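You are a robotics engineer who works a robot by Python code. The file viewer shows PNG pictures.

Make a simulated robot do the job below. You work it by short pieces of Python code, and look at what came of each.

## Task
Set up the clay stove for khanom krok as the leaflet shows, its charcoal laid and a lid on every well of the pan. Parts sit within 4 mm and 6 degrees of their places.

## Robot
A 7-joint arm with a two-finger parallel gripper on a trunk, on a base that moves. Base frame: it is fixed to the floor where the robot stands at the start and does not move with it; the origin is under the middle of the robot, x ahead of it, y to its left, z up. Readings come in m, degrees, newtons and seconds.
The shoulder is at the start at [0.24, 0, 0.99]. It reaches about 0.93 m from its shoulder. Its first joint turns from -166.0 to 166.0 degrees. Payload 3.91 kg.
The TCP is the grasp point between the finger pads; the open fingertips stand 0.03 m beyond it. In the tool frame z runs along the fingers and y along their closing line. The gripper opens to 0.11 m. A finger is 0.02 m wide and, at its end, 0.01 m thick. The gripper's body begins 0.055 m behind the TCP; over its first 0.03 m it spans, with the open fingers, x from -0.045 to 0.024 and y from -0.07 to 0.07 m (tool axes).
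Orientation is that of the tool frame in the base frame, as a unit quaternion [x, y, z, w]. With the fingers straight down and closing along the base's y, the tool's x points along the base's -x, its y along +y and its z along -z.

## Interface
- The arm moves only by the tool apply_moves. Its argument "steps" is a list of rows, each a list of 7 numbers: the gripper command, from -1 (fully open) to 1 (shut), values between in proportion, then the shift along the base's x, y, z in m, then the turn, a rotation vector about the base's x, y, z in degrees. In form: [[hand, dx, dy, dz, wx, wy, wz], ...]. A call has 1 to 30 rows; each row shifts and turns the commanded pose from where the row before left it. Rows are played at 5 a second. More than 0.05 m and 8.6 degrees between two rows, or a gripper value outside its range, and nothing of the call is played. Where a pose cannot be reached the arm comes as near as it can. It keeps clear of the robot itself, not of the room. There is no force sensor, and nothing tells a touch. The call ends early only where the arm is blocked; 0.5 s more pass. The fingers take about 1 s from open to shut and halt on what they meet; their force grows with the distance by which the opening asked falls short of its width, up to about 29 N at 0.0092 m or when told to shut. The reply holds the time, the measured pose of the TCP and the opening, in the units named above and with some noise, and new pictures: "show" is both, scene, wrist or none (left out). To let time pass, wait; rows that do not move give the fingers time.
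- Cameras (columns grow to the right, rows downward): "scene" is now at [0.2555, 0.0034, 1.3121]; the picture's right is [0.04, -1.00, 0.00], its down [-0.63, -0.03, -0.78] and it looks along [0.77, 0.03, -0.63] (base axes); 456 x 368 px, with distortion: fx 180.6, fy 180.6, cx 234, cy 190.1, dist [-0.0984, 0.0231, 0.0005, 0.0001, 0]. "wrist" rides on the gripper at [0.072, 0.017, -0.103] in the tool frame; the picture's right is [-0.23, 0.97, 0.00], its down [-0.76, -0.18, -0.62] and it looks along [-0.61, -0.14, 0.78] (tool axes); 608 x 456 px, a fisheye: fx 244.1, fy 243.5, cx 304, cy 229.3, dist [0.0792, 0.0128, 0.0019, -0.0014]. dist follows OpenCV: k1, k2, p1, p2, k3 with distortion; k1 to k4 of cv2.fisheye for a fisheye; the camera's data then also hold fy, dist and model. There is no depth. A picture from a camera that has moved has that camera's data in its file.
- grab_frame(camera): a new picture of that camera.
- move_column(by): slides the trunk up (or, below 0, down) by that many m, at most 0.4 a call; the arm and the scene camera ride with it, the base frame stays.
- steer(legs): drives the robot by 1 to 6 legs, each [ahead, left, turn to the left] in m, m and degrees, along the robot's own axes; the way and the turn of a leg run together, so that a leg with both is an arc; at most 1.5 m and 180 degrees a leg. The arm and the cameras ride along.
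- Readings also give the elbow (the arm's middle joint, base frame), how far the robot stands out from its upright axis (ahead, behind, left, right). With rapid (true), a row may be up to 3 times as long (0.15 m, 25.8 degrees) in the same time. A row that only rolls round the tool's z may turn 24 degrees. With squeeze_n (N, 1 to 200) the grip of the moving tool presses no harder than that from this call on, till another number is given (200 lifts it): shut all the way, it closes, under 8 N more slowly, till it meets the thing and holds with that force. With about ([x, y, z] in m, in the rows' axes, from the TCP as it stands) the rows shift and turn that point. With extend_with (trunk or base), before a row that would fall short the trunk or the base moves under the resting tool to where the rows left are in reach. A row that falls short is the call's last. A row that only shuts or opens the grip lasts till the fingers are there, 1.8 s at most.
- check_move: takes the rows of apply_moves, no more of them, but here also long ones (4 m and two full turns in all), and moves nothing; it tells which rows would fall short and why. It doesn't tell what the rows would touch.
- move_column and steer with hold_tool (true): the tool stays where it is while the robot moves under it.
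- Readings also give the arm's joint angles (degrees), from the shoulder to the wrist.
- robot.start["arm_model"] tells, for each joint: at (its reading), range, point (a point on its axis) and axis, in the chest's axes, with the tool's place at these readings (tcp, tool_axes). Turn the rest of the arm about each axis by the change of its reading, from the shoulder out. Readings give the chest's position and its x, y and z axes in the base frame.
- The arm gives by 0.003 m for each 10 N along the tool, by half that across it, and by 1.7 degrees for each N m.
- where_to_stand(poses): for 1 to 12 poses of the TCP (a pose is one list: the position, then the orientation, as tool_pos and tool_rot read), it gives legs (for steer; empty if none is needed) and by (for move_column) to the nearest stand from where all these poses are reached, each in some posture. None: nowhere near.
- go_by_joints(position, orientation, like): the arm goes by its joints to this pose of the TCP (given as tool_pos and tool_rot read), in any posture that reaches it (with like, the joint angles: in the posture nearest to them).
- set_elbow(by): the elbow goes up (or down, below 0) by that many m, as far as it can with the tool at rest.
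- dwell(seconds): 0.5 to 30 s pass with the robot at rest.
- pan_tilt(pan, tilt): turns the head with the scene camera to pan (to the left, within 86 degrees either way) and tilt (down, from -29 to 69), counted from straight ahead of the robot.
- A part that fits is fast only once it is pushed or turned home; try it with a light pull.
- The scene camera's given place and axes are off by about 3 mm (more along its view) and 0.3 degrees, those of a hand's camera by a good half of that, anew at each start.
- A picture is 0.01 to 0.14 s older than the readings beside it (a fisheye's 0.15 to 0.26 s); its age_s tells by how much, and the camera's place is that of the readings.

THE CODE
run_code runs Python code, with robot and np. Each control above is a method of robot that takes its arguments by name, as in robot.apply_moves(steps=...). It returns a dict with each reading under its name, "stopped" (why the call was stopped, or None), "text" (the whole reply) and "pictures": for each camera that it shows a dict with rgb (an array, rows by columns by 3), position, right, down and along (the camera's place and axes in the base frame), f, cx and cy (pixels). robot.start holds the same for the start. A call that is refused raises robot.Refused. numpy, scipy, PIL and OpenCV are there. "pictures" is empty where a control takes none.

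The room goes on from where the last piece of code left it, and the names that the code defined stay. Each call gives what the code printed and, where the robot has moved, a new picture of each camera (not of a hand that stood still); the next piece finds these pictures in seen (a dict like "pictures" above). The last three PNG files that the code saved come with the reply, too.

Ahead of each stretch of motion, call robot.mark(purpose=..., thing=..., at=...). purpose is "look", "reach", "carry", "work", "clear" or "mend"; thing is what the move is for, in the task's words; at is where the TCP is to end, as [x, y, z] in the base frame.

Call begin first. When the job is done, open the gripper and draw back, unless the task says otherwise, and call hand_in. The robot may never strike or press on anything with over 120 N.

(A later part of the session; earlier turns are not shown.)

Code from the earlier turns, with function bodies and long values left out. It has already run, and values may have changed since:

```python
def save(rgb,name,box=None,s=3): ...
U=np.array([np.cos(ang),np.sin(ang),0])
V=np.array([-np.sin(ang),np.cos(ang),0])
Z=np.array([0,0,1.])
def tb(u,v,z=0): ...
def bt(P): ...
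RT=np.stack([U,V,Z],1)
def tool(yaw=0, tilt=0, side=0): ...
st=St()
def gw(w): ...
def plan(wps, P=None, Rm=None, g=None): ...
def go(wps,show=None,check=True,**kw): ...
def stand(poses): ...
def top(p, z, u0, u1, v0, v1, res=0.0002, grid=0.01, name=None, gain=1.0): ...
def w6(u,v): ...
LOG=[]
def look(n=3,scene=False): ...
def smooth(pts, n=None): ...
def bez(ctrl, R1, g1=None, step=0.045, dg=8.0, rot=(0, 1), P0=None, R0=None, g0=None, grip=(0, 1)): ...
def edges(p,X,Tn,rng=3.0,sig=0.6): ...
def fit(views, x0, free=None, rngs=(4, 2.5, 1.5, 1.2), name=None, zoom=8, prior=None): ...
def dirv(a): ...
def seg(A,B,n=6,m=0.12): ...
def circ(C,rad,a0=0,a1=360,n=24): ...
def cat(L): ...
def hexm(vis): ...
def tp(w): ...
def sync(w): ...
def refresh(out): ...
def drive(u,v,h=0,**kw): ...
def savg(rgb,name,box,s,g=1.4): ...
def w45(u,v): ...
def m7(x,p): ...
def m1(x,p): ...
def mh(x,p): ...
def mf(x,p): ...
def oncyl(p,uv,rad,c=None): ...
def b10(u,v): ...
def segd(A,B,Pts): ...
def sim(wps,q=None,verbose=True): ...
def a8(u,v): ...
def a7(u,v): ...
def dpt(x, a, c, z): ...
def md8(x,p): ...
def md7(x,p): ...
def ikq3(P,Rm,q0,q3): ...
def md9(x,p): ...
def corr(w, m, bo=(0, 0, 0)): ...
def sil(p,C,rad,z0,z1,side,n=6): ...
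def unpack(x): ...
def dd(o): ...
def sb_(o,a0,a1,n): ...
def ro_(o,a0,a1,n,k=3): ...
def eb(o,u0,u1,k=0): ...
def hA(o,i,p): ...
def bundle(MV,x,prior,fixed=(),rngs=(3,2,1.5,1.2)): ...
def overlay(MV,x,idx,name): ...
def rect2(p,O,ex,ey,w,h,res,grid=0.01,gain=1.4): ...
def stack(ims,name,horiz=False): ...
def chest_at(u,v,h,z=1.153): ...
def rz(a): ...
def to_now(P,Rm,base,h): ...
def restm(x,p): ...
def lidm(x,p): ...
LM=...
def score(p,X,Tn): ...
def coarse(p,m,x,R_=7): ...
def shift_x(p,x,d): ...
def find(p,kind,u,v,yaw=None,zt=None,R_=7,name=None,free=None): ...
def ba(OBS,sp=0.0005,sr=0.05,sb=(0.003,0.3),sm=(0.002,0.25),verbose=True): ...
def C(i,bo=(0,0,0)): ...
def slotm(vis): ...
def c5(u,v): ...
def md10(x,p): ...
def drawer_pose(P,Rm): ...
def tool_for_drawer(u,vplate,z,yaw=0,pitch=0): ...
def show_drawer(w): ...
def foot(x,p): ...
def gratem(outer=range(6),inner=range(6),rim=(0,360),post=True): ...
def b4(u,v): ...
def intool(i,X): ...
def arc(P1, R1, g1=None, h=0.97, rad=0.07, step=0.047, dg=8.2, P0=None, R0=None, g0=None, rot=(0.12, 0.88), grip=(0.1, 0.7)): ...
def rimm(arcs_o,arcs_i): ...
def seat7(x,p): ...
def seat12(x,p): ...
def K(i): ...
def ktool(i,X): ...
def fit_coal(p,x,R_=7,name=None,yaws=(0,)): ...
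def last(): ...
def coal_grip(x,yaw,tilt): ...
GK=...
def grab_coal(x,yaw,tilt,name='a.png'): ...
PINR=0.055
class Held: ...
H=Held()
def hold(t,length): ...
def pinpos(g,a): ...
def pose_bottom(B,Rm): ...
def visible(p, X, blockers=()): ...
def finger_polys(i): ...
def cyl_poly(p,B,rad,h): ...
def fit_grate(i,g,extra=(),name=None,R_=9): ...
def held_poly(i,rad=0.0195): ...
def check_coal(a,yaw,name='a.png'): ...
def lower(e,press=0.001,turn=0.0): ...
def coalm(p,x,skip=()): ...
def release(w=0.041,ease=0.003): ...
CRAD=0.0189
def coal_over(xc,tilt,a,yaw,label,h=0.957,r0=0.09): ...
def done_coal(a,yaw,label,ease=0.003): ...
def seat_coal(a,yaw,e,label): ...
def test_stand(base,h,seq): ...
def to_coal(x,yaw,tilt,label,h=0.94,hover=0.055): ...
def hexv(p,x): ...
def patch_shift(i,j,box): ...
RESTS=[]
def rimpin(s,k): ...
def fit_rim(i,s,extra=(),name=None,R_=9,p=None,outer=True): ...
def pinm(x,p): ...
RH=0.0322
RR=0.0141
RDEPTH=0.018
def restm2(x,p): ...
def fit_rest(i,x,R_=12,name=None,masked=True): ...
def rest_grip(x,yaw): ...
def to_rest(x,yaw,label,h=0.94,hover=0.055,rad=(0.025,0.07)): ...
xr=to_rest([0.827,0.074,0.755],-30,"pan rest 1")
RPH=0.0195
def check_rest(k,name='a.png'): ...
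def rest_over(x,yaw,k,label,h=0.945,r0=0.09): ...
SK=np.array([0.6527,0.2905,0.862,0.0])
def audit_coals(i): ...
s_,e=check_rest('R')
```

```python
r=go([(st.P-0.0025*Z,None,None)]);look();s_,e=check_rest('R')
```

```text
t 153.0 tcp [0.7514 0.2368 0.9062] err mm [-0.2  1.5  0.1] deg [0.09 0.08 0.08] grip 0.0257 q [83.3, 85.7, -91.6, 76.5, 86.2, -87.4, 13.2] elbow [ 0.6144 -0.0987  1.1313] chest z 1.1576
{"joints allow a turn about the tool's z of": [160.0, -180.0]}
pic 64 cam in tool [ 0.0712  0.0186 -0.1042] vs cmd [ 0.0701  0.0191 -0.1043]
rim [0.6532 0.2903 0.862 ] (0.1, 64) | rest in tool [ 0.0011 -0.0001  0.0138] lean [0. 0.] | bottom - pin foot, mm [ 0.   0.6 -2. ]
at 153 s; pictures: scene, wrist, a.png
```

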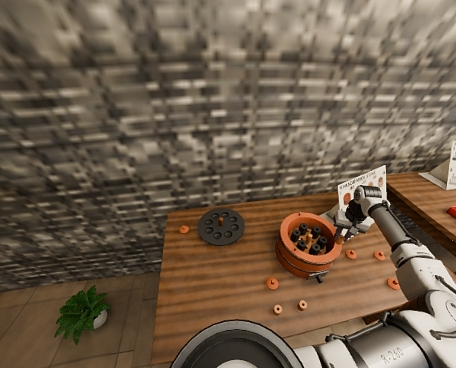

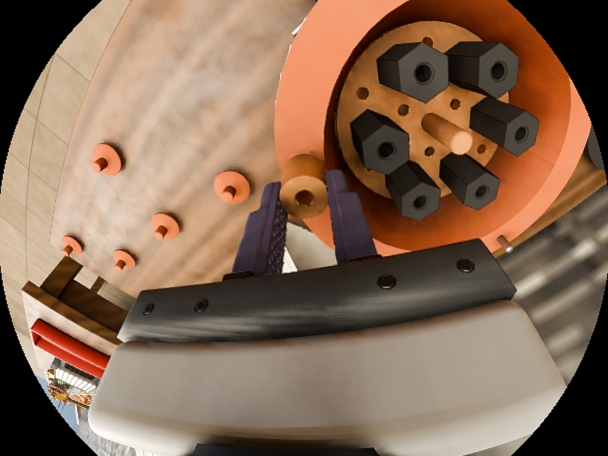

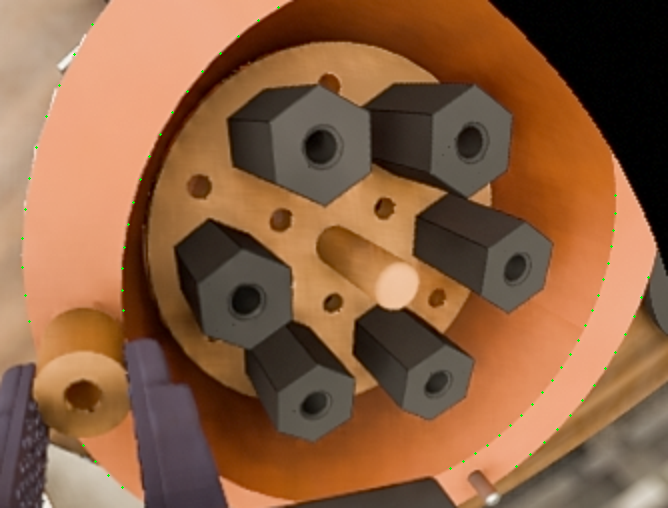

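```python
def done_rest(k,label):
    robot.mark(purpose="clear",thing=label,at=list(st.P+0.04*Z))
    go([(st.P+0.002*Z,None,gw(0.043))]);look();RESTS.append(k)
    S=fit_rim(last(),SK)[0];X=fit_rest(last(),bt(rimpin(S,k)+RH*Z),R_=3,name='c.png');print('released: top - pin foot',(X[0]-bt(rimpin(S,k)))*1000,X[1:],st.r['grip_width'])
done_rest('R',"pan rest 1")
xr=to_rest([0.5455,0.071,0.755],-30,"pan rest 2",h=0.955,rad=(0.015,0.09))
```

```text
t 153.7 tcp [0.7511 0.2369 0.9061] err mm [-0.4  1.6 -2. ] deg [0.17 0.15 0.23] grip 0.0436 q [83.4, 85.7, -91.6, 76.6, 86.2, -87.4, 13.2] elbow [ 0.6144 -0.0987  1.1313] chest z 1.1575
{"joints allow a turn about the tool's z of": [160.0, -180.0]}
pic 65 cam in tool [ 0.071   0.0189 -0.1042] vs cmd [ 0.07    0.0194 -0.1022]
released: top - pin foot [-0.0569  0.5405 30.3569] (0.1, 36) 0.0436
t 156.3 tcp [0.5444 0.0721 0.8202] err mm [-1.1  1.1 -1.8] deg [-0.16  0.01  0.08] grip 0.0479 q [114.5, 79.8, -109.0, 130.0, 69.8, -82.6, 38.5] elbow [ 0.5653 -0.2837  1.0839] chest z 1.1605
{"joints allow a turn about the tool's z of": [60.0, -220.0]}
pic 66 cam in tool [ 0.073   0.0188 -0.1037] vs cmd [ 0.0723  0.0203 -0.1021]
(array([0.5486, 0.0711, 0.7548]), 0.09, 39)
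at 156 s; pictures: scene, wrist, c.png, a.png
```

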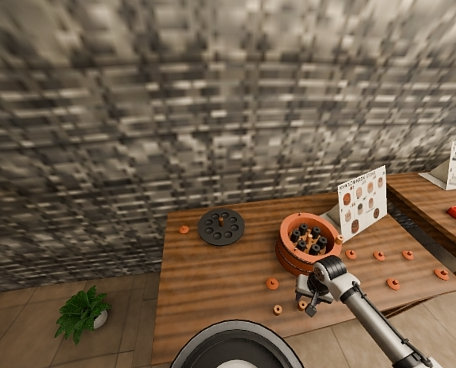

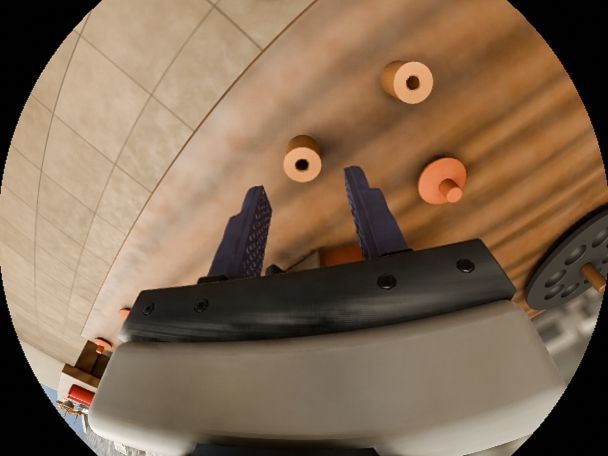

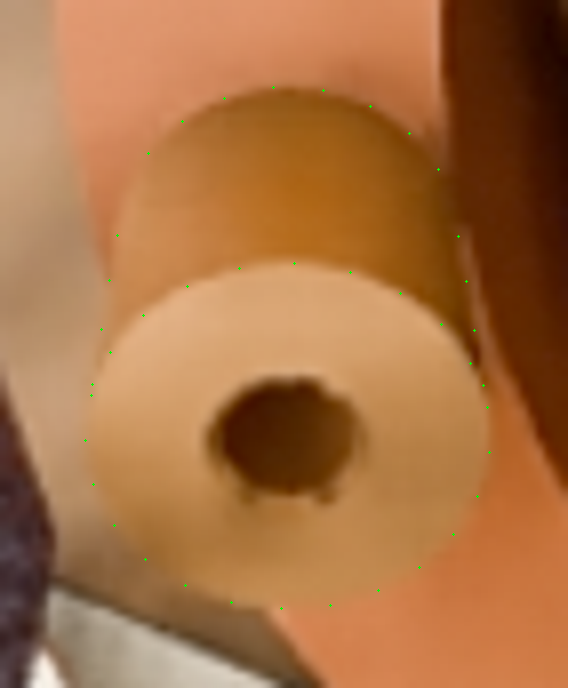

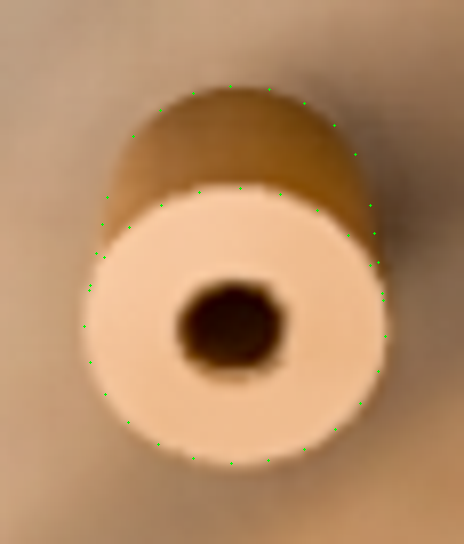

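```python
RR=0.0139
xr=fit_rest(last(),xr)[0];print(xr)
s_,e=rest_over(xr,-30,'B',"pan rest 2, onto the back rim pin",r0=0.055)
```

```text
[0.5479 0.0704 0.757 ]
t 158.6 tcp [0.5454 0.0718 0.765 ] err mm [-2.5  1.4 -4. ] deg [-0.16  0.01  0.08] grip 0.0266 q [114.2, 75.8, -115.4, 125.5, 63.2, -78.8, 37.1] elbow [ 0.5569 -0.2786  1.0576] chest z 1.1605
{"joints allow a turn about the tool's z of": [40.0, -230.0]}
pic 67 cam in tool [ 0.0724  0.0166 -0.1052] vs cmd [ 0.0723  0.0195 -0.1014]
held (array([0.5482, 0.0711, 0.7571]), 0.18, 36) [-0.0008  0.0001  0.0119]
t 161.5 tcp [0.6491 0.4037 0.9309] err mm [-3.3  1.1 -2.7] deg [0.09 0.08 0.08] grip 0.0265 q [59.1, 87.7, -89.7, 63.4, 87.7, -89.1, 24.1] elbow [0.5748 0.048  1.1454] chest z 1.1575
{"joints allow a turn about the tool's z of": [150.0, -190.0]}
pic 68 cam in tool [ 0.0713  0.0176 -0.1042] vs cmd [ 0.0721  0.0207 -0.1015]
rim [0.6578 0.2908 0.862 ] (0.1, 87) | rest in tool [-0.0007  0.0001  0.0115] lean [0.1 0.2] | bottom - pin foot, mm [-5.  -0.2 27.5]
at 161 s; pictures: scene, wrist, b.png, a.png
```

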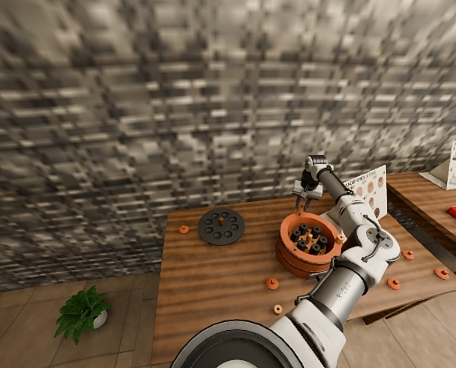

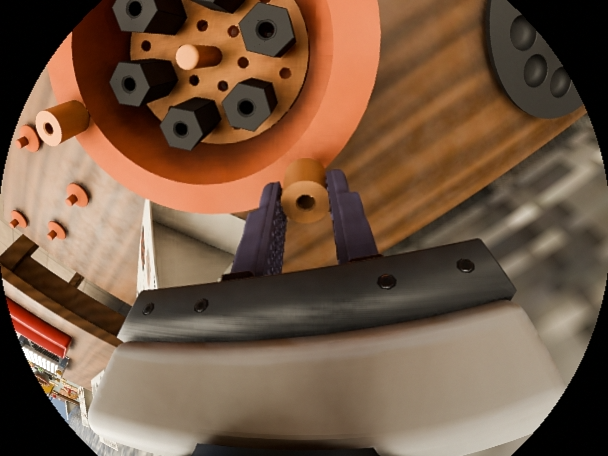

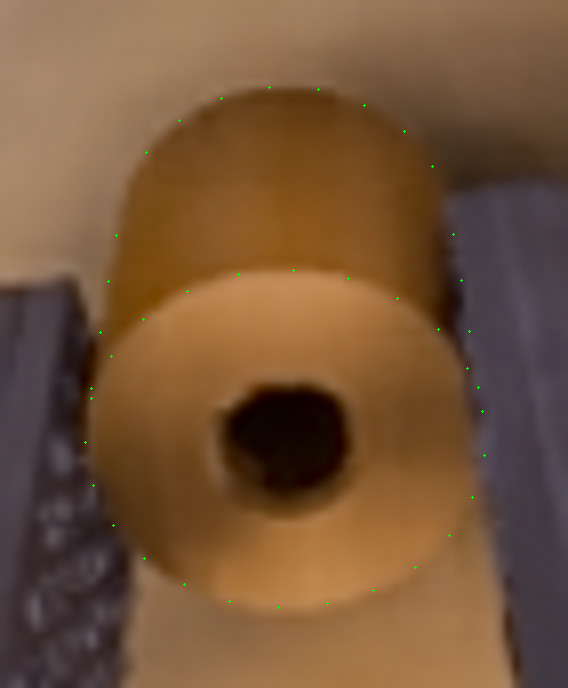

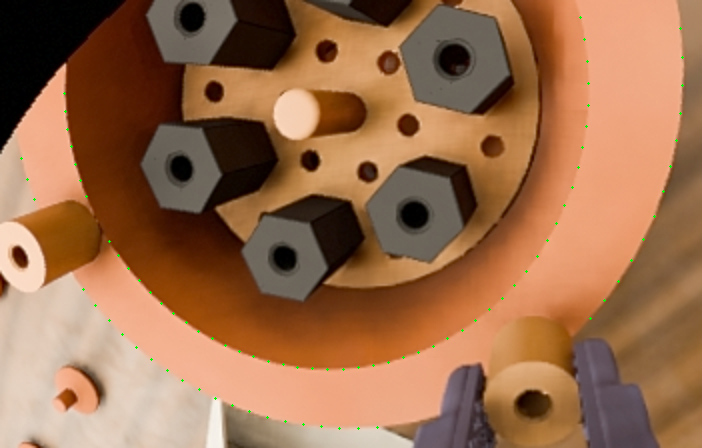

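```python
print(fit_grate(last(),GK,[held_poly(last(),0.0145)]))
r=go([(st.P-0.85*(e[0]*U+e[1]*V)-0.003*Z,None,None)]);look();s_,e=check_rest('B')
```

```text
(array([0.6573, 0.2904, 0.804 , 0.1475, 0.0828, 0.028 , 0.0659, 0.0048, 0.0521, 0.0081]), 0.11, 94)
t 162.1 tcp [0.6542 0.4041 0.9266] err mm [-2.4  1.2 -4. ] deg [0.09 0.08 0.08] grip 0.0265 q [58.7, 87.3, -89.7, 61.9, 87.5, -88.9, 23.0] elbow [0.5778 0.0542 1.1414] chest z 1.1575
{"joints allow a turn about the tool's z of": [150.0, -190.0]}
pic 69 cam in tool [ 0.0717  0.0169 -0.1061] vs cmd [ 0.072   0.0193 -0.1021]
rim [0.6565 0.2899 0.8636] (0.1, 84) | rest in tool [-0.0006  0.0001  0.0113] lean [0.  0.2] | bottom - pin foot, mm [ 0.5  0.9 22.9]
at 162 s; pictures: scene, wrist, a.png
```

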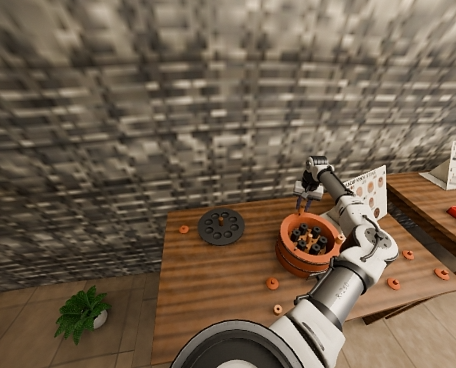

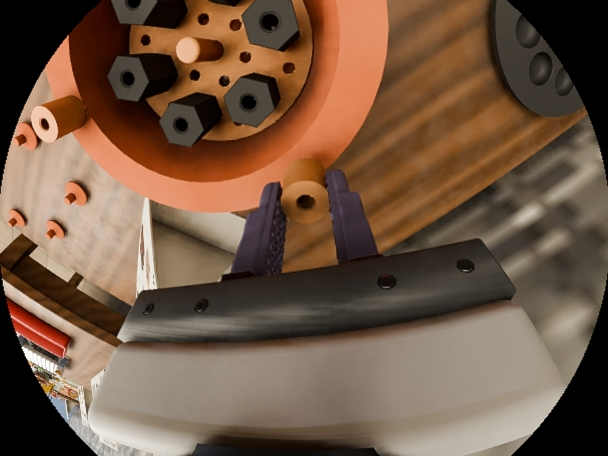

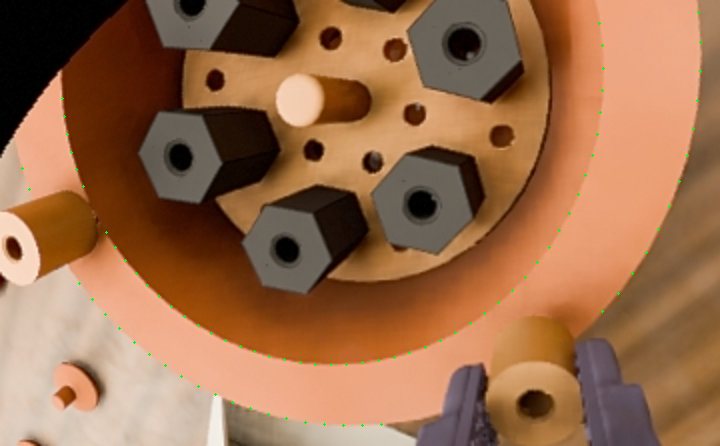

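```python
r=lower(e*[0.6,0.6,1],press=0.003);look();s_,e=check_rest('B')
```

```text
t 163.4 tcp [0.6544 0.4029 0.9043] err mm [-2.   0.6 -0.4] deg [0.1  0.24 0.23] grip 0.0265 q [58.7, 85.3, -90.2, 61.5, 86.1, -87.5, 22.6] elbow [0.5736 0.0531 1.1283] chest z 1.1569
{"joints allow a turn about the tool's z of": [150.0, -190.0]}
pic 70 cam in tool [ 0.0711  0.018  -0.1048] vs cmd [ 0.0717  0.0193 -0.1045]
rim [0.6556 0.2904 0.8587] (0.1, 73) | rest in tool [-0.0004  0.0002  0.0111] lean [-0.2  0.2] | bottom - pin foot, mm [ 1.  -0.1  1.9]
at 163 s; pictures: scene, wrist, a.png
```

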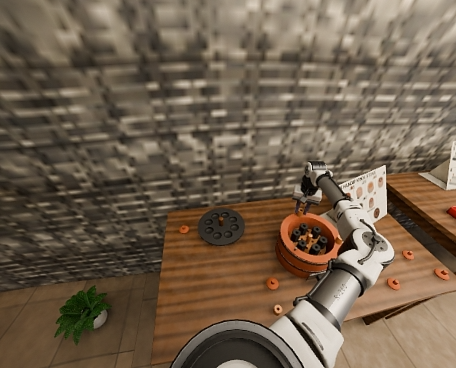

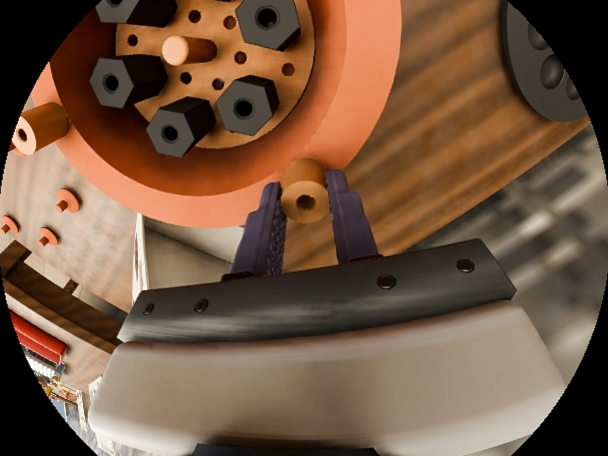

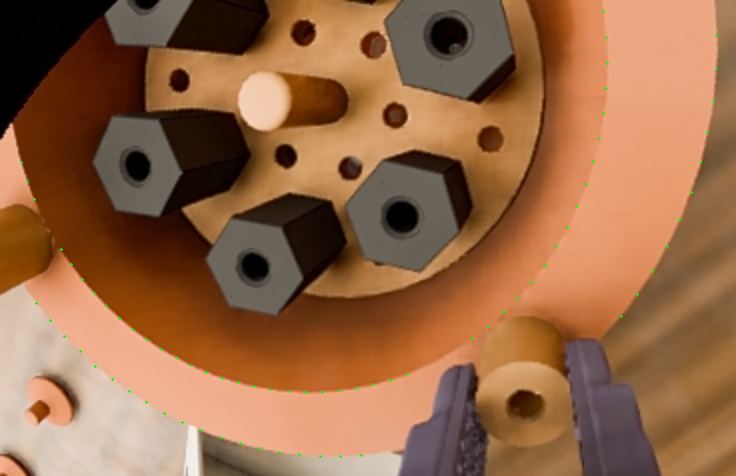

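```python
def done_rest(k,label,ease=0.002):
    robot.mark(purpose="clear",thing=label,at=list(st.P+0.04*Z))
    go([(st.P+ease*Z,None,gw(0.043))]);look();RESTS.append(k)
    S=fit_rim(last(),SK)[0];X=fit_rest(last(),bt(rimpin(S,k)+RH*Z),R_=3,name='c.png');d=(X[0]-bt(rimpin(S,k)));print('released: top - pin foot',d*1000,X[1:],st.r['grip_width']);return d
d=done_rest('B',"pan rest 2",0.004)
assert abs(d[2]-RH)<0.003
Pg,Rg=rest_grip([0.4495,0.0755,0.756],-30)
robot.mark(purpose="reach",thing="pan rest 3",at=list(Pg))
wp=arc(Pg+0.05*Z,Rg,gw(0.048),h=0.95,rad=(0.015,0.12),grip=(0.35,0.7));print(np.round(bt(np.array([w[0] for w in wp])),3))
print(robot.check_move(steps=plan(wp+[(Pg,Rg,None)])[0])['text'])
```

```text
t 164.1 tcp [0.6561 0.4035 0.9055] err mm [-0.3  1.1 -3.2] deg [0.1  0.24 0.23] grip 0.0437 q [58.8, 85.3, -90.0, 61.4, 86.1, -87.6, 22.4] elbow [0.5758 0.0508 1.1284] chest z 1.1577
{"joints allow a turn about the tool's z of": [150.0, -190.0]}
pic 71 cam in tool [ 0.0724  0.0178 -0.1052] vs cmd [ 0.0716  0.0179 -0.1021]
released: top - pin foot [ 0.9325 -0.1846 32.468 ] (0.11, 38) 0.0437
[[0.656 0.402 0.935]
 [0.638 0.373 0.95 ]
 [0.614 0.335 0.95 ]
 [0.59  0.297 0.95 ]
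 [0.565 0.258 0.95 ]
 [0.541 0.22  0.95 ]
 [0.517 0.182 0.947]
 [0.493 0.144 0.937]
 [0.471 0.11  0.917]
 [0.456 0.085 0.883]
 [0.45  0.076 0.844]
 [0.449 0.076 0.818]]
every row is in reach
at 164 s; pictures: scene, wrist, c.png
```

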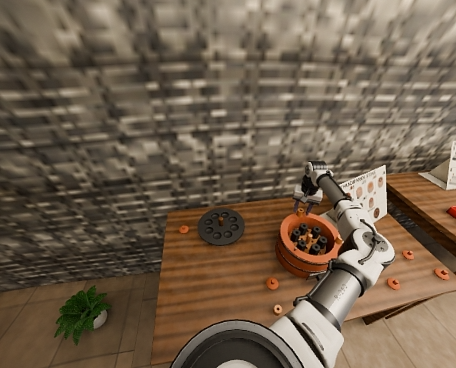

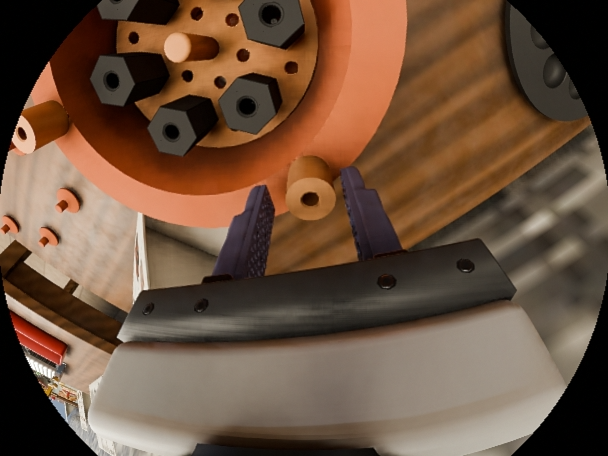

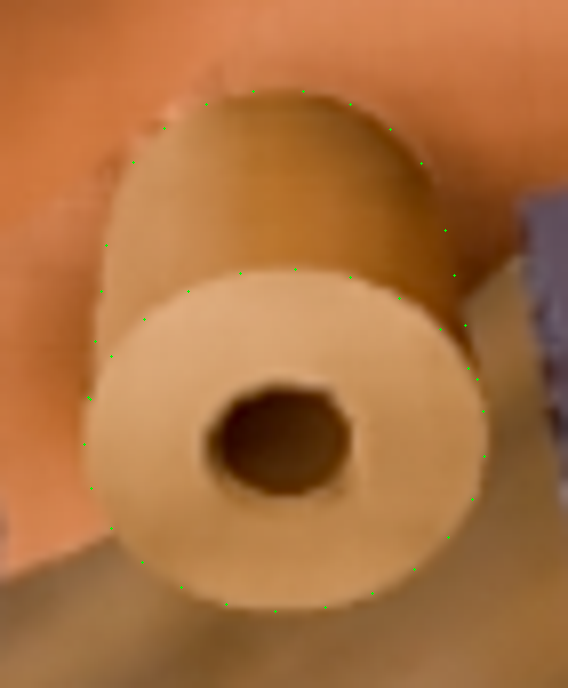

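```python
go(wp);look();X=fit_rest(last(),[0.4495,0.0755,0.756],name='c.png');print(X);xr=X[0]
assert X[1]<0.25 and X[2]>30 and abs(xr[2]-0.756)<0.005 and np.hypot(xr[0]-.4495,xr[1]-.0755)<0.008
SK=np.array([0.6545,0.2905,0.862,0.0])
s_,e=rest_over(xr,-30,'L',"pan rest 3, onto the left rim pin",r0=0.065)
```

```text
t 167.1 tcp [0.4478 0.0759 0.8143] err mm [-1.7  0.4 -3.7] deg [-0.01 -0.16  0.08] grip 0.0477 q [109.3, 80.5, -115.5, 141.7, 63.7, -82.5, 56.2] elbow [ 0.5762 -0.2607  1.0797] chest z 1.1553
{"joints allow a turn about the tool's z of": [90.0, -210.0]}
pic 72 cam in tool [ 0.0724  0.0163 -0.1033] vs cmd [ 0.073   0.0182 -0.0995]
(array([0.4501, 0.0754, 0.7593]), 0.11, 40)
t 169.5 tcp [0.4476 0.0752 0.7682] err mm [-2.5 -0.3 -3.1] deg [-0.1  -0.24  0.08] grip 0.0267 q [108.9, 77.3, -122.0, 137.7, 57.2, -79.4, 55.4] elbow [ 0.574  -0.2528  1.059 ] chest z 1.1553
{"joints allow a turn about the tool's z of": [60.0, -250.0]}
pic 73 cam in tool [ 0.0718  0.0162 -0.1035] vs cmd [ 0.0733  0.0186 -0.1003]
held (array([0.4505, 0.0761, 0.7569]), 0.19, 37) [-0.0008  0.0001  0.0145]
t 171.8 tcp [0.5571 0.2347 0.9313] err mm [ 0.7  1.4 -4.9] deg [ 0.16 -0.01  0.23] grip 0.0264 q [87.4, 87.1, -91.4, 112.3, 86.8, -89.6, 44.7] elbow [ 0.6158 -0.1255  1.1403] chest z 1.159
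{"joints allow a turn about the tool's z of": [130.0, -210.0]}
pic 74 cam in tool [ 0.0729  0.0186 -0.1056] vs cmd [ 0.0716  0.0183 -0.1005]
rim [0.655  0.2914 0.8646] (0.09, 44) | rest in tool [-0.0006  0.0002  0.014 ] lean [-0.3  0.2] | bottom - pin foot, mm [-0.6 -0.8 24.9]
at 172 s; pictures: scene, wrist, c.png, b.png, a.png
```

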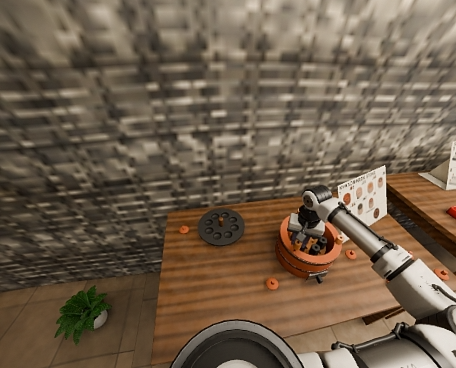

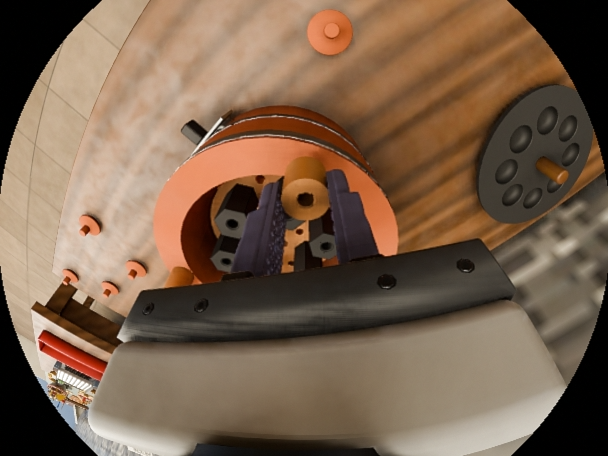

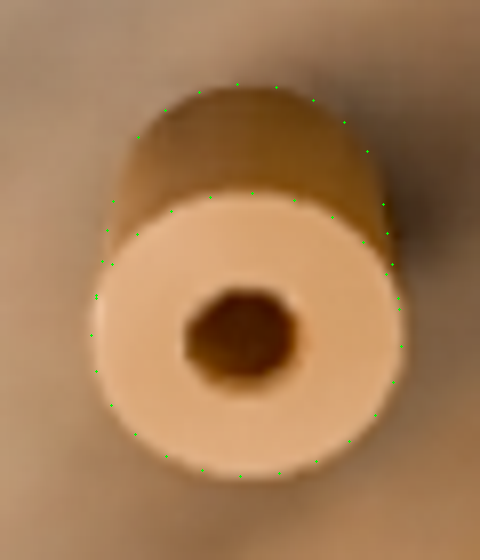

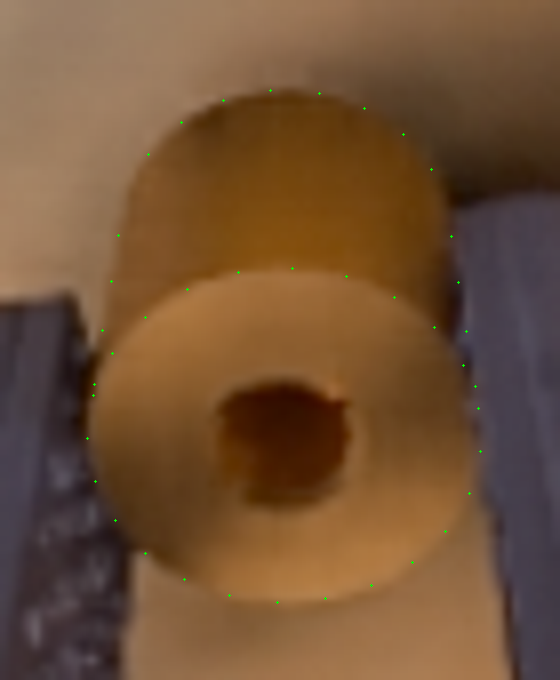

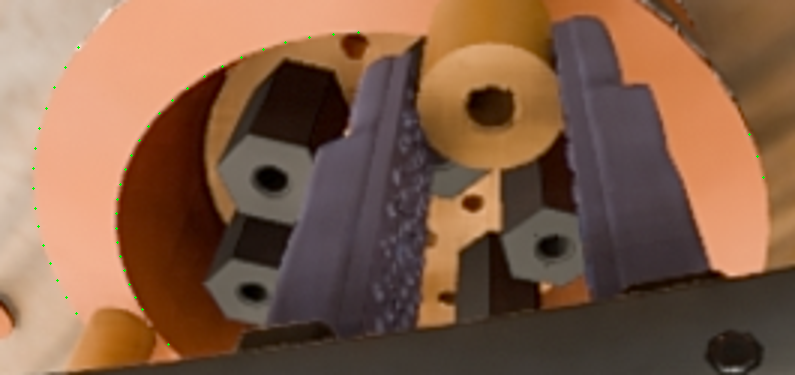

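```python
r=lower(e*[0.7,0.7,1],press=0.003);look();s_,e=check_rest('L')
def panm(wells=range(8),rim=(0,360),knob=True,n=12):
    def m(x,p):
        u,v,z,a,ro,rw,wr_,hk,rk=x;c=tb(u,v,z)
        L=[circ(c+rw*dirv(a+22.5+45*k),wr_,n=n) for k in wells]
        if rim: L.append(circ(c,ro,*rim,36))
        if knob: L.append(circ(c+hk*Z,rk,n=14))
        return cat(L)
    return m
x0=[0.299,0.507,0.745,-1,0.123,0.07,0.0215,0.05,0.011]
for i,m in ((74,panm(wells=[0,1,4,5,6,7],rim=(30,230))),(55,panm(wells=[0,4,5,6,7],rim=(-40,30))),(50,panm(wells=[2,3,4],rim=(40,130)))):
    d,_=coarse(K(i),m,x0,8);print(i,fit([(K(i),m)],shift_x(K(i),x0,d),free=[0,1,3,4,5,6,7,8],rngs=(4,3,2,1.2)))
m7_=panm(wells=[0,3,4,5,6,7],rim=(-20,100));m12=panm(wells=[0,1,2,5,6,7],rim=(40,200))
print(fit([(C(12),m12),(C(7),panm(wells=[4,5],rim=(190,350),knob=False))],x0,rngs=(4,3,2,1.2),name='b.png'))
savg(LOG[55]['rgb'],'c.png',(40,140,230,300),6,1.6)
```

```text
t 173.0 tcp [0.5559 0.2345 0.9087] err mm [-0.9  0.7  0.5] deg [0.09 0.08 0.23] grip 0.0264 q [87.3, 85.1, -93.7, 111.9, 84.1, -88.3, 44.6] elbow [ 0.6124 -0.1209  1.1278] chest z 1.1591
{"joints allow a turn about the tool's z of": [130.0, -210.0]}
pic 75 cam in tool [ 0.0709  0.0172 -0.1033] vs cmd [ 0.0709  0.0179 -0.1038]
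rim [0.6542 0.2909 0.8591] (0.1, 40) | rest in tool [-0.0008 -0.      0.0144] lean [-0.2  0.3] | bottom - pin foot, mm [0.7 0.3 2.5]
74 (array([ 0.2978,  0.5095,  0.745 , -1.1912,  0.1242,  0.0704,  0.0218,  0.0489,  0.0113]), 0.17, 114)
55 (array([ 0.293 ,  0.503 ,  0.745 , -1.2488,  0.1195,  0.0687,  0.021 ,  0.0482,  0.0111]), 0.1, 107)
50 (array([ 0.2998,  0.5074,  0.745 , -1.2984,  0.1225,  0.07  ,  0.0219,  0.0502,  0.0091]), 0.11, 77)
(array([ 0.2908,  0.5141,  0.7388, -1.4112,  0.1256,  0.0715,  0.022 ,  0.0501,  0.0113]), 0.2, 167)
at 173 s; pictures: scene, wrist, a.png, b.png, c.png
```

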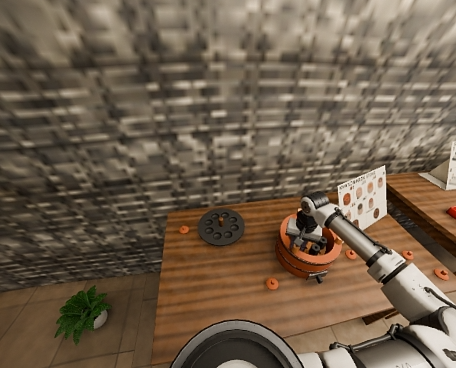

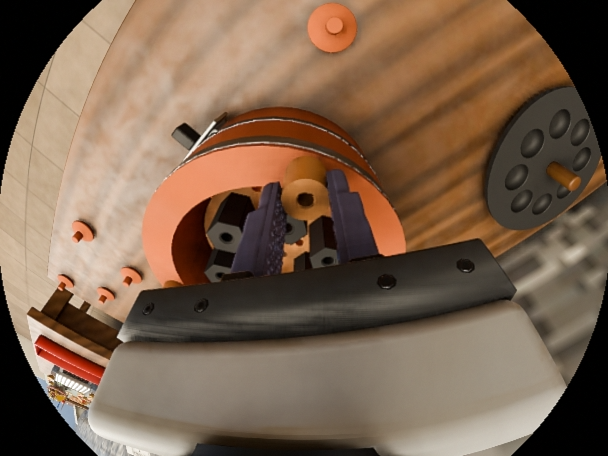

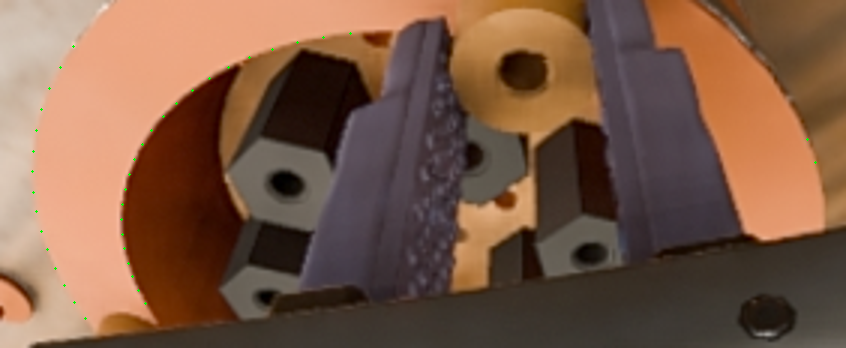

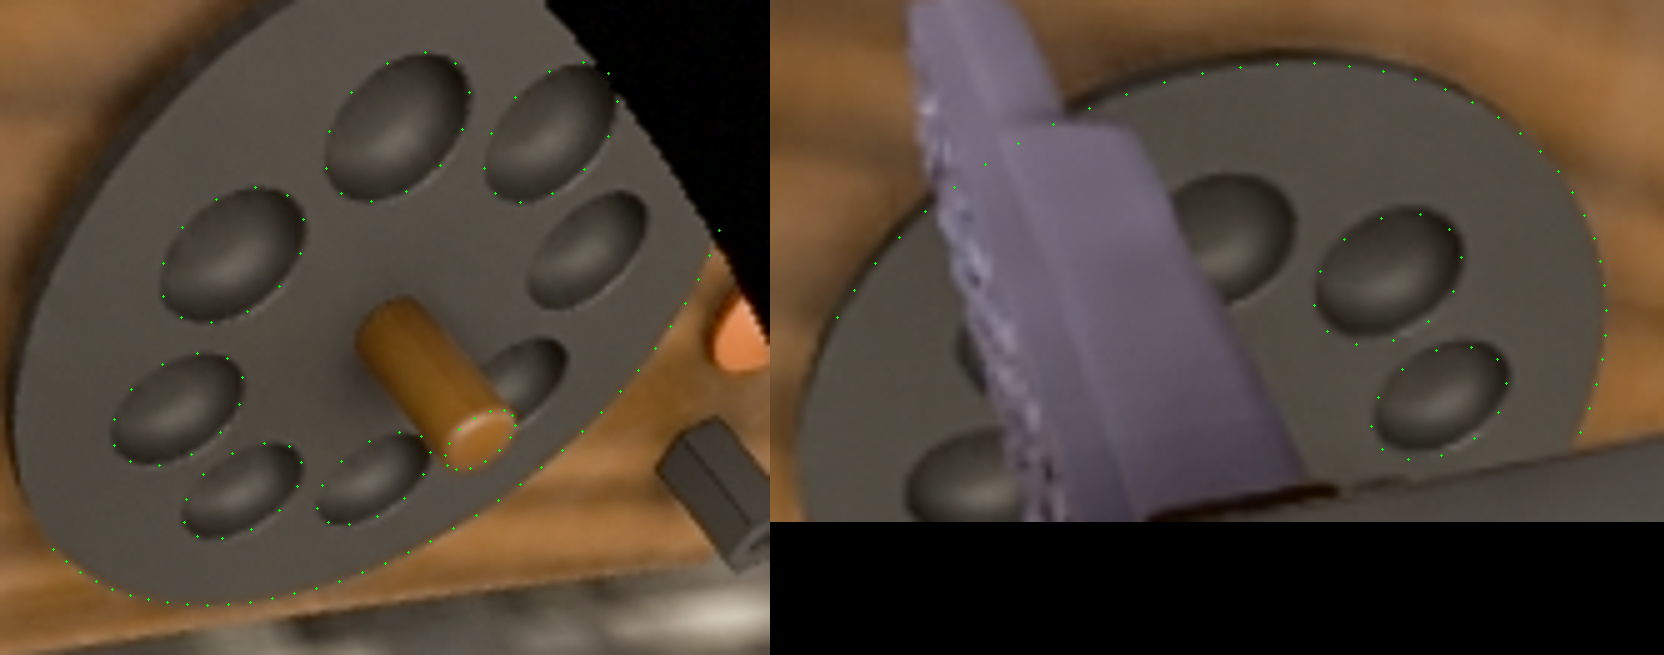

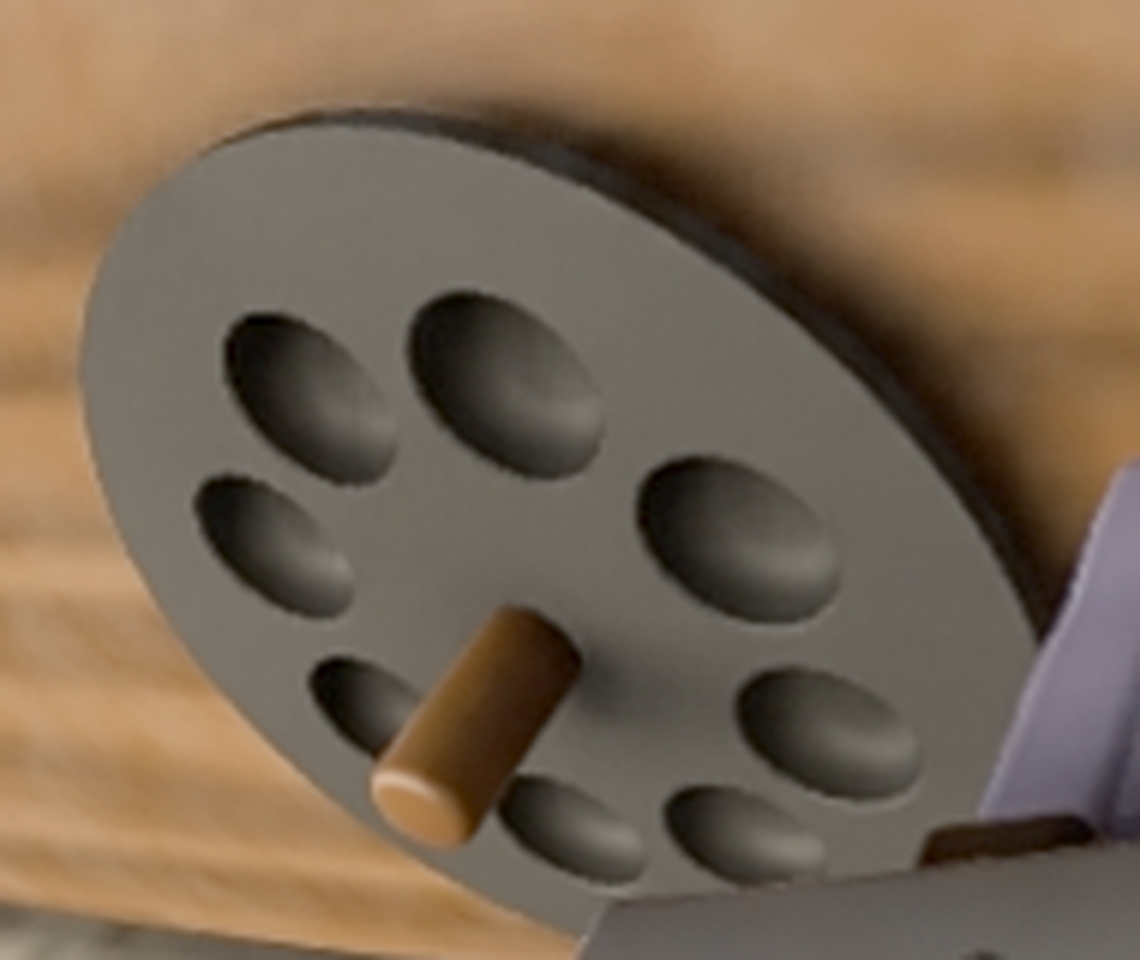

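```python
d=done_rest('L',"pan rest 3",0.004)
assert abs(d[2]-RH)<0.0035
PAN=np.array([0.299,0.508,0.744,-1.25,0.123,0.0705,0.0217,0.05,0.011])
Pg=tb(PAN[0],PAN[1],PAN[2]+0.05-0.034+0.03)
robot.mark(purpose="reach",thing="the pan",at=list(Pg))
go(arc(Pg+0.065*Z,tool(-20),gw(0.048),h=0.95,rad=(0.015,0.08),rot=(0.2,0.85)));look()
save(LOG[-1]['rgb'],'a.png',(130,0,480,290),3.5)
```

```text
t 173.6 tcp [0.5556 0.2355 0.9099] err mm [-1.2  1.7 -2.3] deg [0.09 0.08 0.23] grip 0.0426 q [87.3, 85.3, -93.5, 112.0, 84.3, -88.4, 44.6] elbow [ 0.6161 -0.1226  1.1283] chest z 1.159
{"joints allow a turn about the tool's z of": [130.0, -210.0]}
pic 76 cam in tool [ 0.0724  0.0162 -0.104 ] vs cmd [ 0.0717  0.0176 -0.1017]
released: top - pin foot [ 0.102  -0.35   33.2657] (0.11, 34) 0.0426
t 176.3 tcp [0.2975 0.5099 0.8536] err mm [-1.5  1.9 -1.4] deg [ 0.   -0.16 -0.15] grip 0.0481 q [29.0, 81.2, -93.2, 69.5, 82.7, -84.2, 51.3] elbow [0.4513 0.1861 1.1009] chest z 1.1583
{"joints allow a turn about the tool's z of": [120.0, -220.0]}
pic 77 cam in tool [ 0.0717  0.0188 -0.1051] vs cmd [ 0.0705  0.0213 -0.1036]
at 176 s; pictures: scene, wrist, c.png, a.png
```

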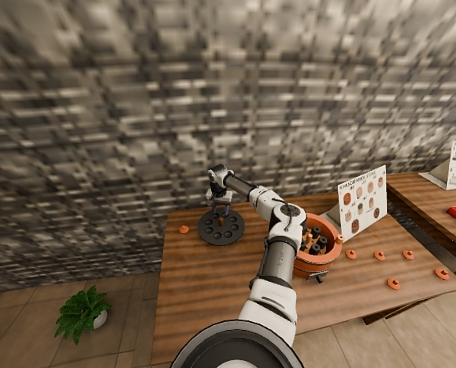

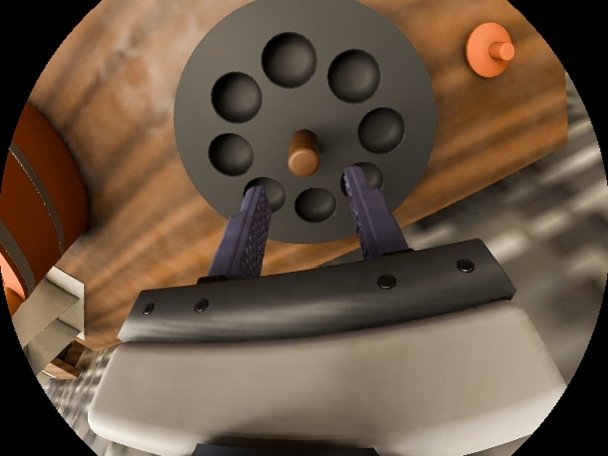

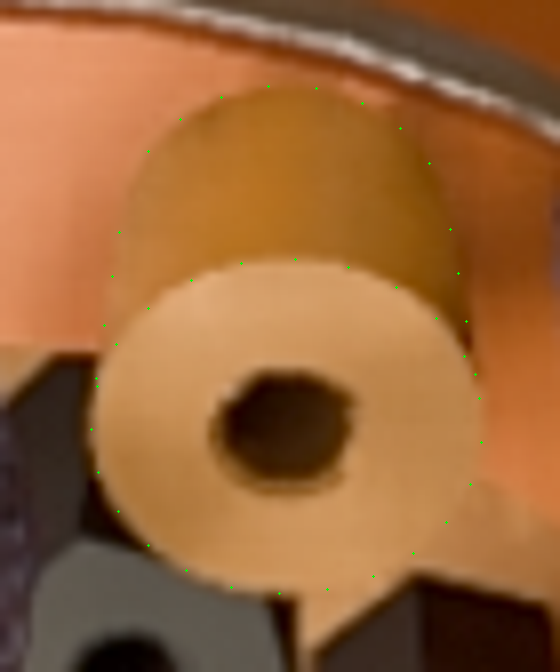

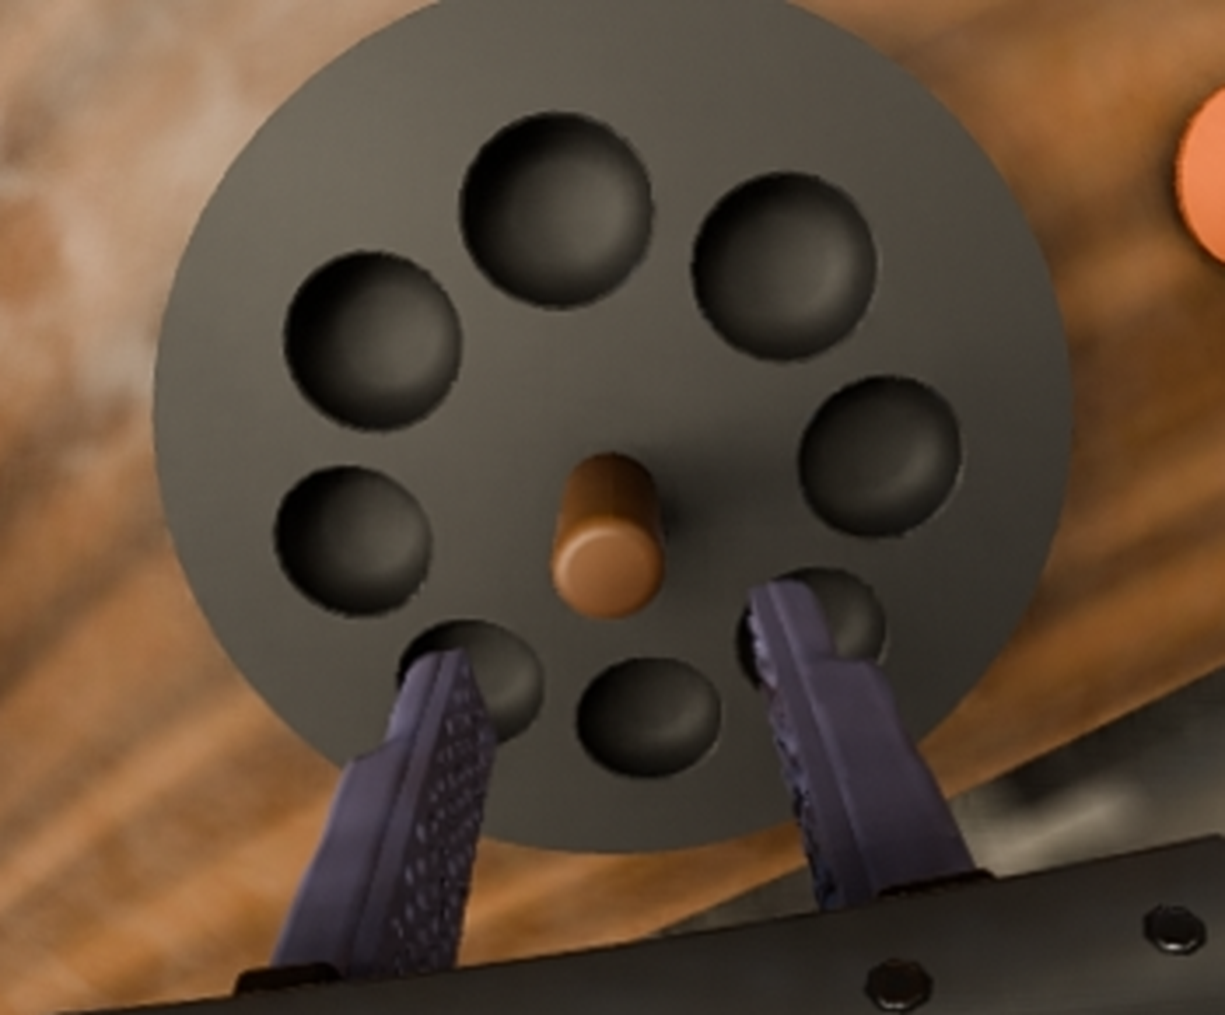

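```python
m77=panm(wells=[1,3,4,5,6,7],rim=None,n=16)
def m77(x,p):
    A=panm(wells=[1,3,4,5,6,7],rim=None,n=16)(x,p);c=tb(*x[:3]);return cat([A,circ(c,x[4],130,215,16),circ(c,x[4],285,370,16),circ(c,x[4],55,85,8)])
d,_=coarse(K(77),m77,PAN,8);x0=shift_x(K(77),PAN,d)
PF=fit([(K(77),m77),(K(74),panm(wells=[0,1,4,5,6,7],rim=(30,230))),(K(55),panm(wells=[0,4,5,6,7],rim=(-40,30)))],x0,rngs=(4,3,2,1.5),name='b.png');print(PF)
PF=fit([(K(77),m77)],PF[0],free=[0,1,3,4,5,6,7,8],rngs=(2,1.5,1.2),name='a.png');print(PF);PAN=PF[0].copy()
def lidm2(x,p): return lidm([x[0],x[1],x[2],0.0074,x[2]-0.024,0.0247],p)
def lids_in(i,ks,zt,extra=()):
    out={};p=K(i)
    for k in ks:
        c=np.array(LM[k][1:3])+[0.002,0.002];X=circ(tb(*c,0.73),0.03,n=8)[0]
        if not visible(p,np.r_[X,[tb(*c,0.755)]],finger_polys(i)+list(extra)).all(): continue
        x,e,n=find(p,'lid',*c,zt=zt,R_=8)
        if e<0.25 and n>30: out[k]=x[:2]
    return out
REL={}
for i in (23,35,40,57,62,63,68,69,74,75,76):
    S=fit_rim(i,SK,[held_poly(i,0.0145)] if i>23 else [cyl_poly(K(i),tb(0.653,0.292,0.866),0.085,0.014)])[0];st_poly=cyl_poly(K(i),tb(S[0],S[1],0.72),0.13,0.145)
    L=lids_in(i,['l2','l3','l4','l5','l6','l7','l8'],S[2]-0.1395,[st_poly])
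    print(i,{k:np.round((v-S[:2])*1000,1).tolist() for k,v in L.items()})
    for k,v in L.items(): REL.setdefault(k,[]).append(v-S[:2])
```

```text
(array([ 0.3   ,  0.5075,  0.7377, -1.0226,  0.126 ,  0.0722,  0.0227,  0.0513,  0.0112]), 0.28, 282)
(array([ 0.3   ,  0.5075,  0.7377, -1.0618,  0.126 ,  0.0722,  0.0226,  0.0512,  0.0114]), 0.19, 149)
23 {'l5': [359.2, -99.4]}
35 {'l5': [359.5, -100.0], 'l7': [320.5, -226.6], 'l8': [577.1, -238.0]}
40 {'l2': [-189.4, -114.9]}
57 {'l5': [361.0, -99.8], 'l7': [321.7, -227.1], 'l8': [580.6, -238.8]}
62 {'l5': [359.8, -99.9], 'l6': [509.2, -128.9], 'l7': [320.6, -226.8], 'l8': [578.2, -238.2]}
63 {'l5': [359.6, -99.6], 'l6': [508.6, -128.2], 'l7': [320.7, -226.4], 'l8': [577.7, -237.4]}
68 {}
69 {}
74 {'l2': [-188.3, -114.2], 'l8': [581.9, -239.0]}
75 {'l7': [321.6, -226.9], 'l8': [579.6, -238.0]}
76 {'l7': [321.7, -226.4], 'l8': [578.2, -236.6]}
at 176 s; pictures: a.png
```

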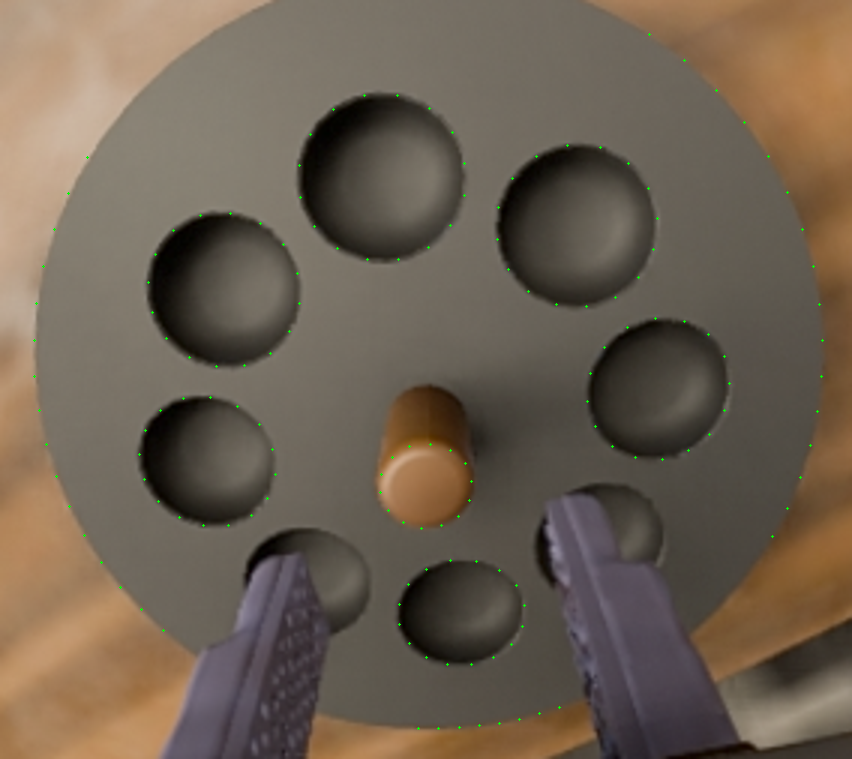

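```python
Pg=tb(PAN[0],PAN[1],0.787)
go([(Pg+0.028*Z,None,None,0.04),(Pg,None,None,0.028),(None,None,1.0)],squeeze_n=200);look()
def m78(x,p):
    A=panm(wells=[3,4,5,6,7],rim=None,knob=False,n=16)(x,p);c=tb(*x[:3]);return cat([A,circ(c,x[4],105,200,18),circ(c,x[4],305,395,18)])
d,_=coarse(K(78),m78,PAN,8);x0=shift_x(K(78),PAN,d)
P2=fit([(K(78),m78)],x0,free=[0,1,2,3],rngs=(3,2,1.2),name='a.png');print(P2,ktool(78,tb(*P2[0][:3])))
P3=fit([(K(78),m78),(K(77),m77)],P2[0],free=range(7),rngs=(3,2,1.2));print(P3)
```

```text
t 178.3 tcp [0.2968 0.5098 0.786 ] err mm [-3.2  2.3 -1. ] deg [-0.08 -0.08 -0.04] grip 0.0236 q [27.6, 76.8, -97.1, 65.5, 80.6, -78.3, 49.6] elbow [0.4408 0.1866 1.0702] chest z 1.1573
{"joints allow a turn about the tool's z of": [120.0, -220.0]}
pic 78 cam in tool [ 0.073   0.0174 -0.104 ] vs cmd [ 0.0718  0.0214 -0.103 ]
(array([ 0.3009,  0.5083,  0.7401, -1.1163,  0.126 ,  0.0722,  0.0226,  0.0512,  0.0114]), 0.32, 112) [-0.0011 -0.0004  0.0469]
(array([ 0.2986,  0.5053,  0.746 , -1.0207,  0.1212,  0.0694,  0.0217,  0.0512,  0.0114]), 0.3, 228)
at 178 s; pictures: scene, wrist, a.png
```

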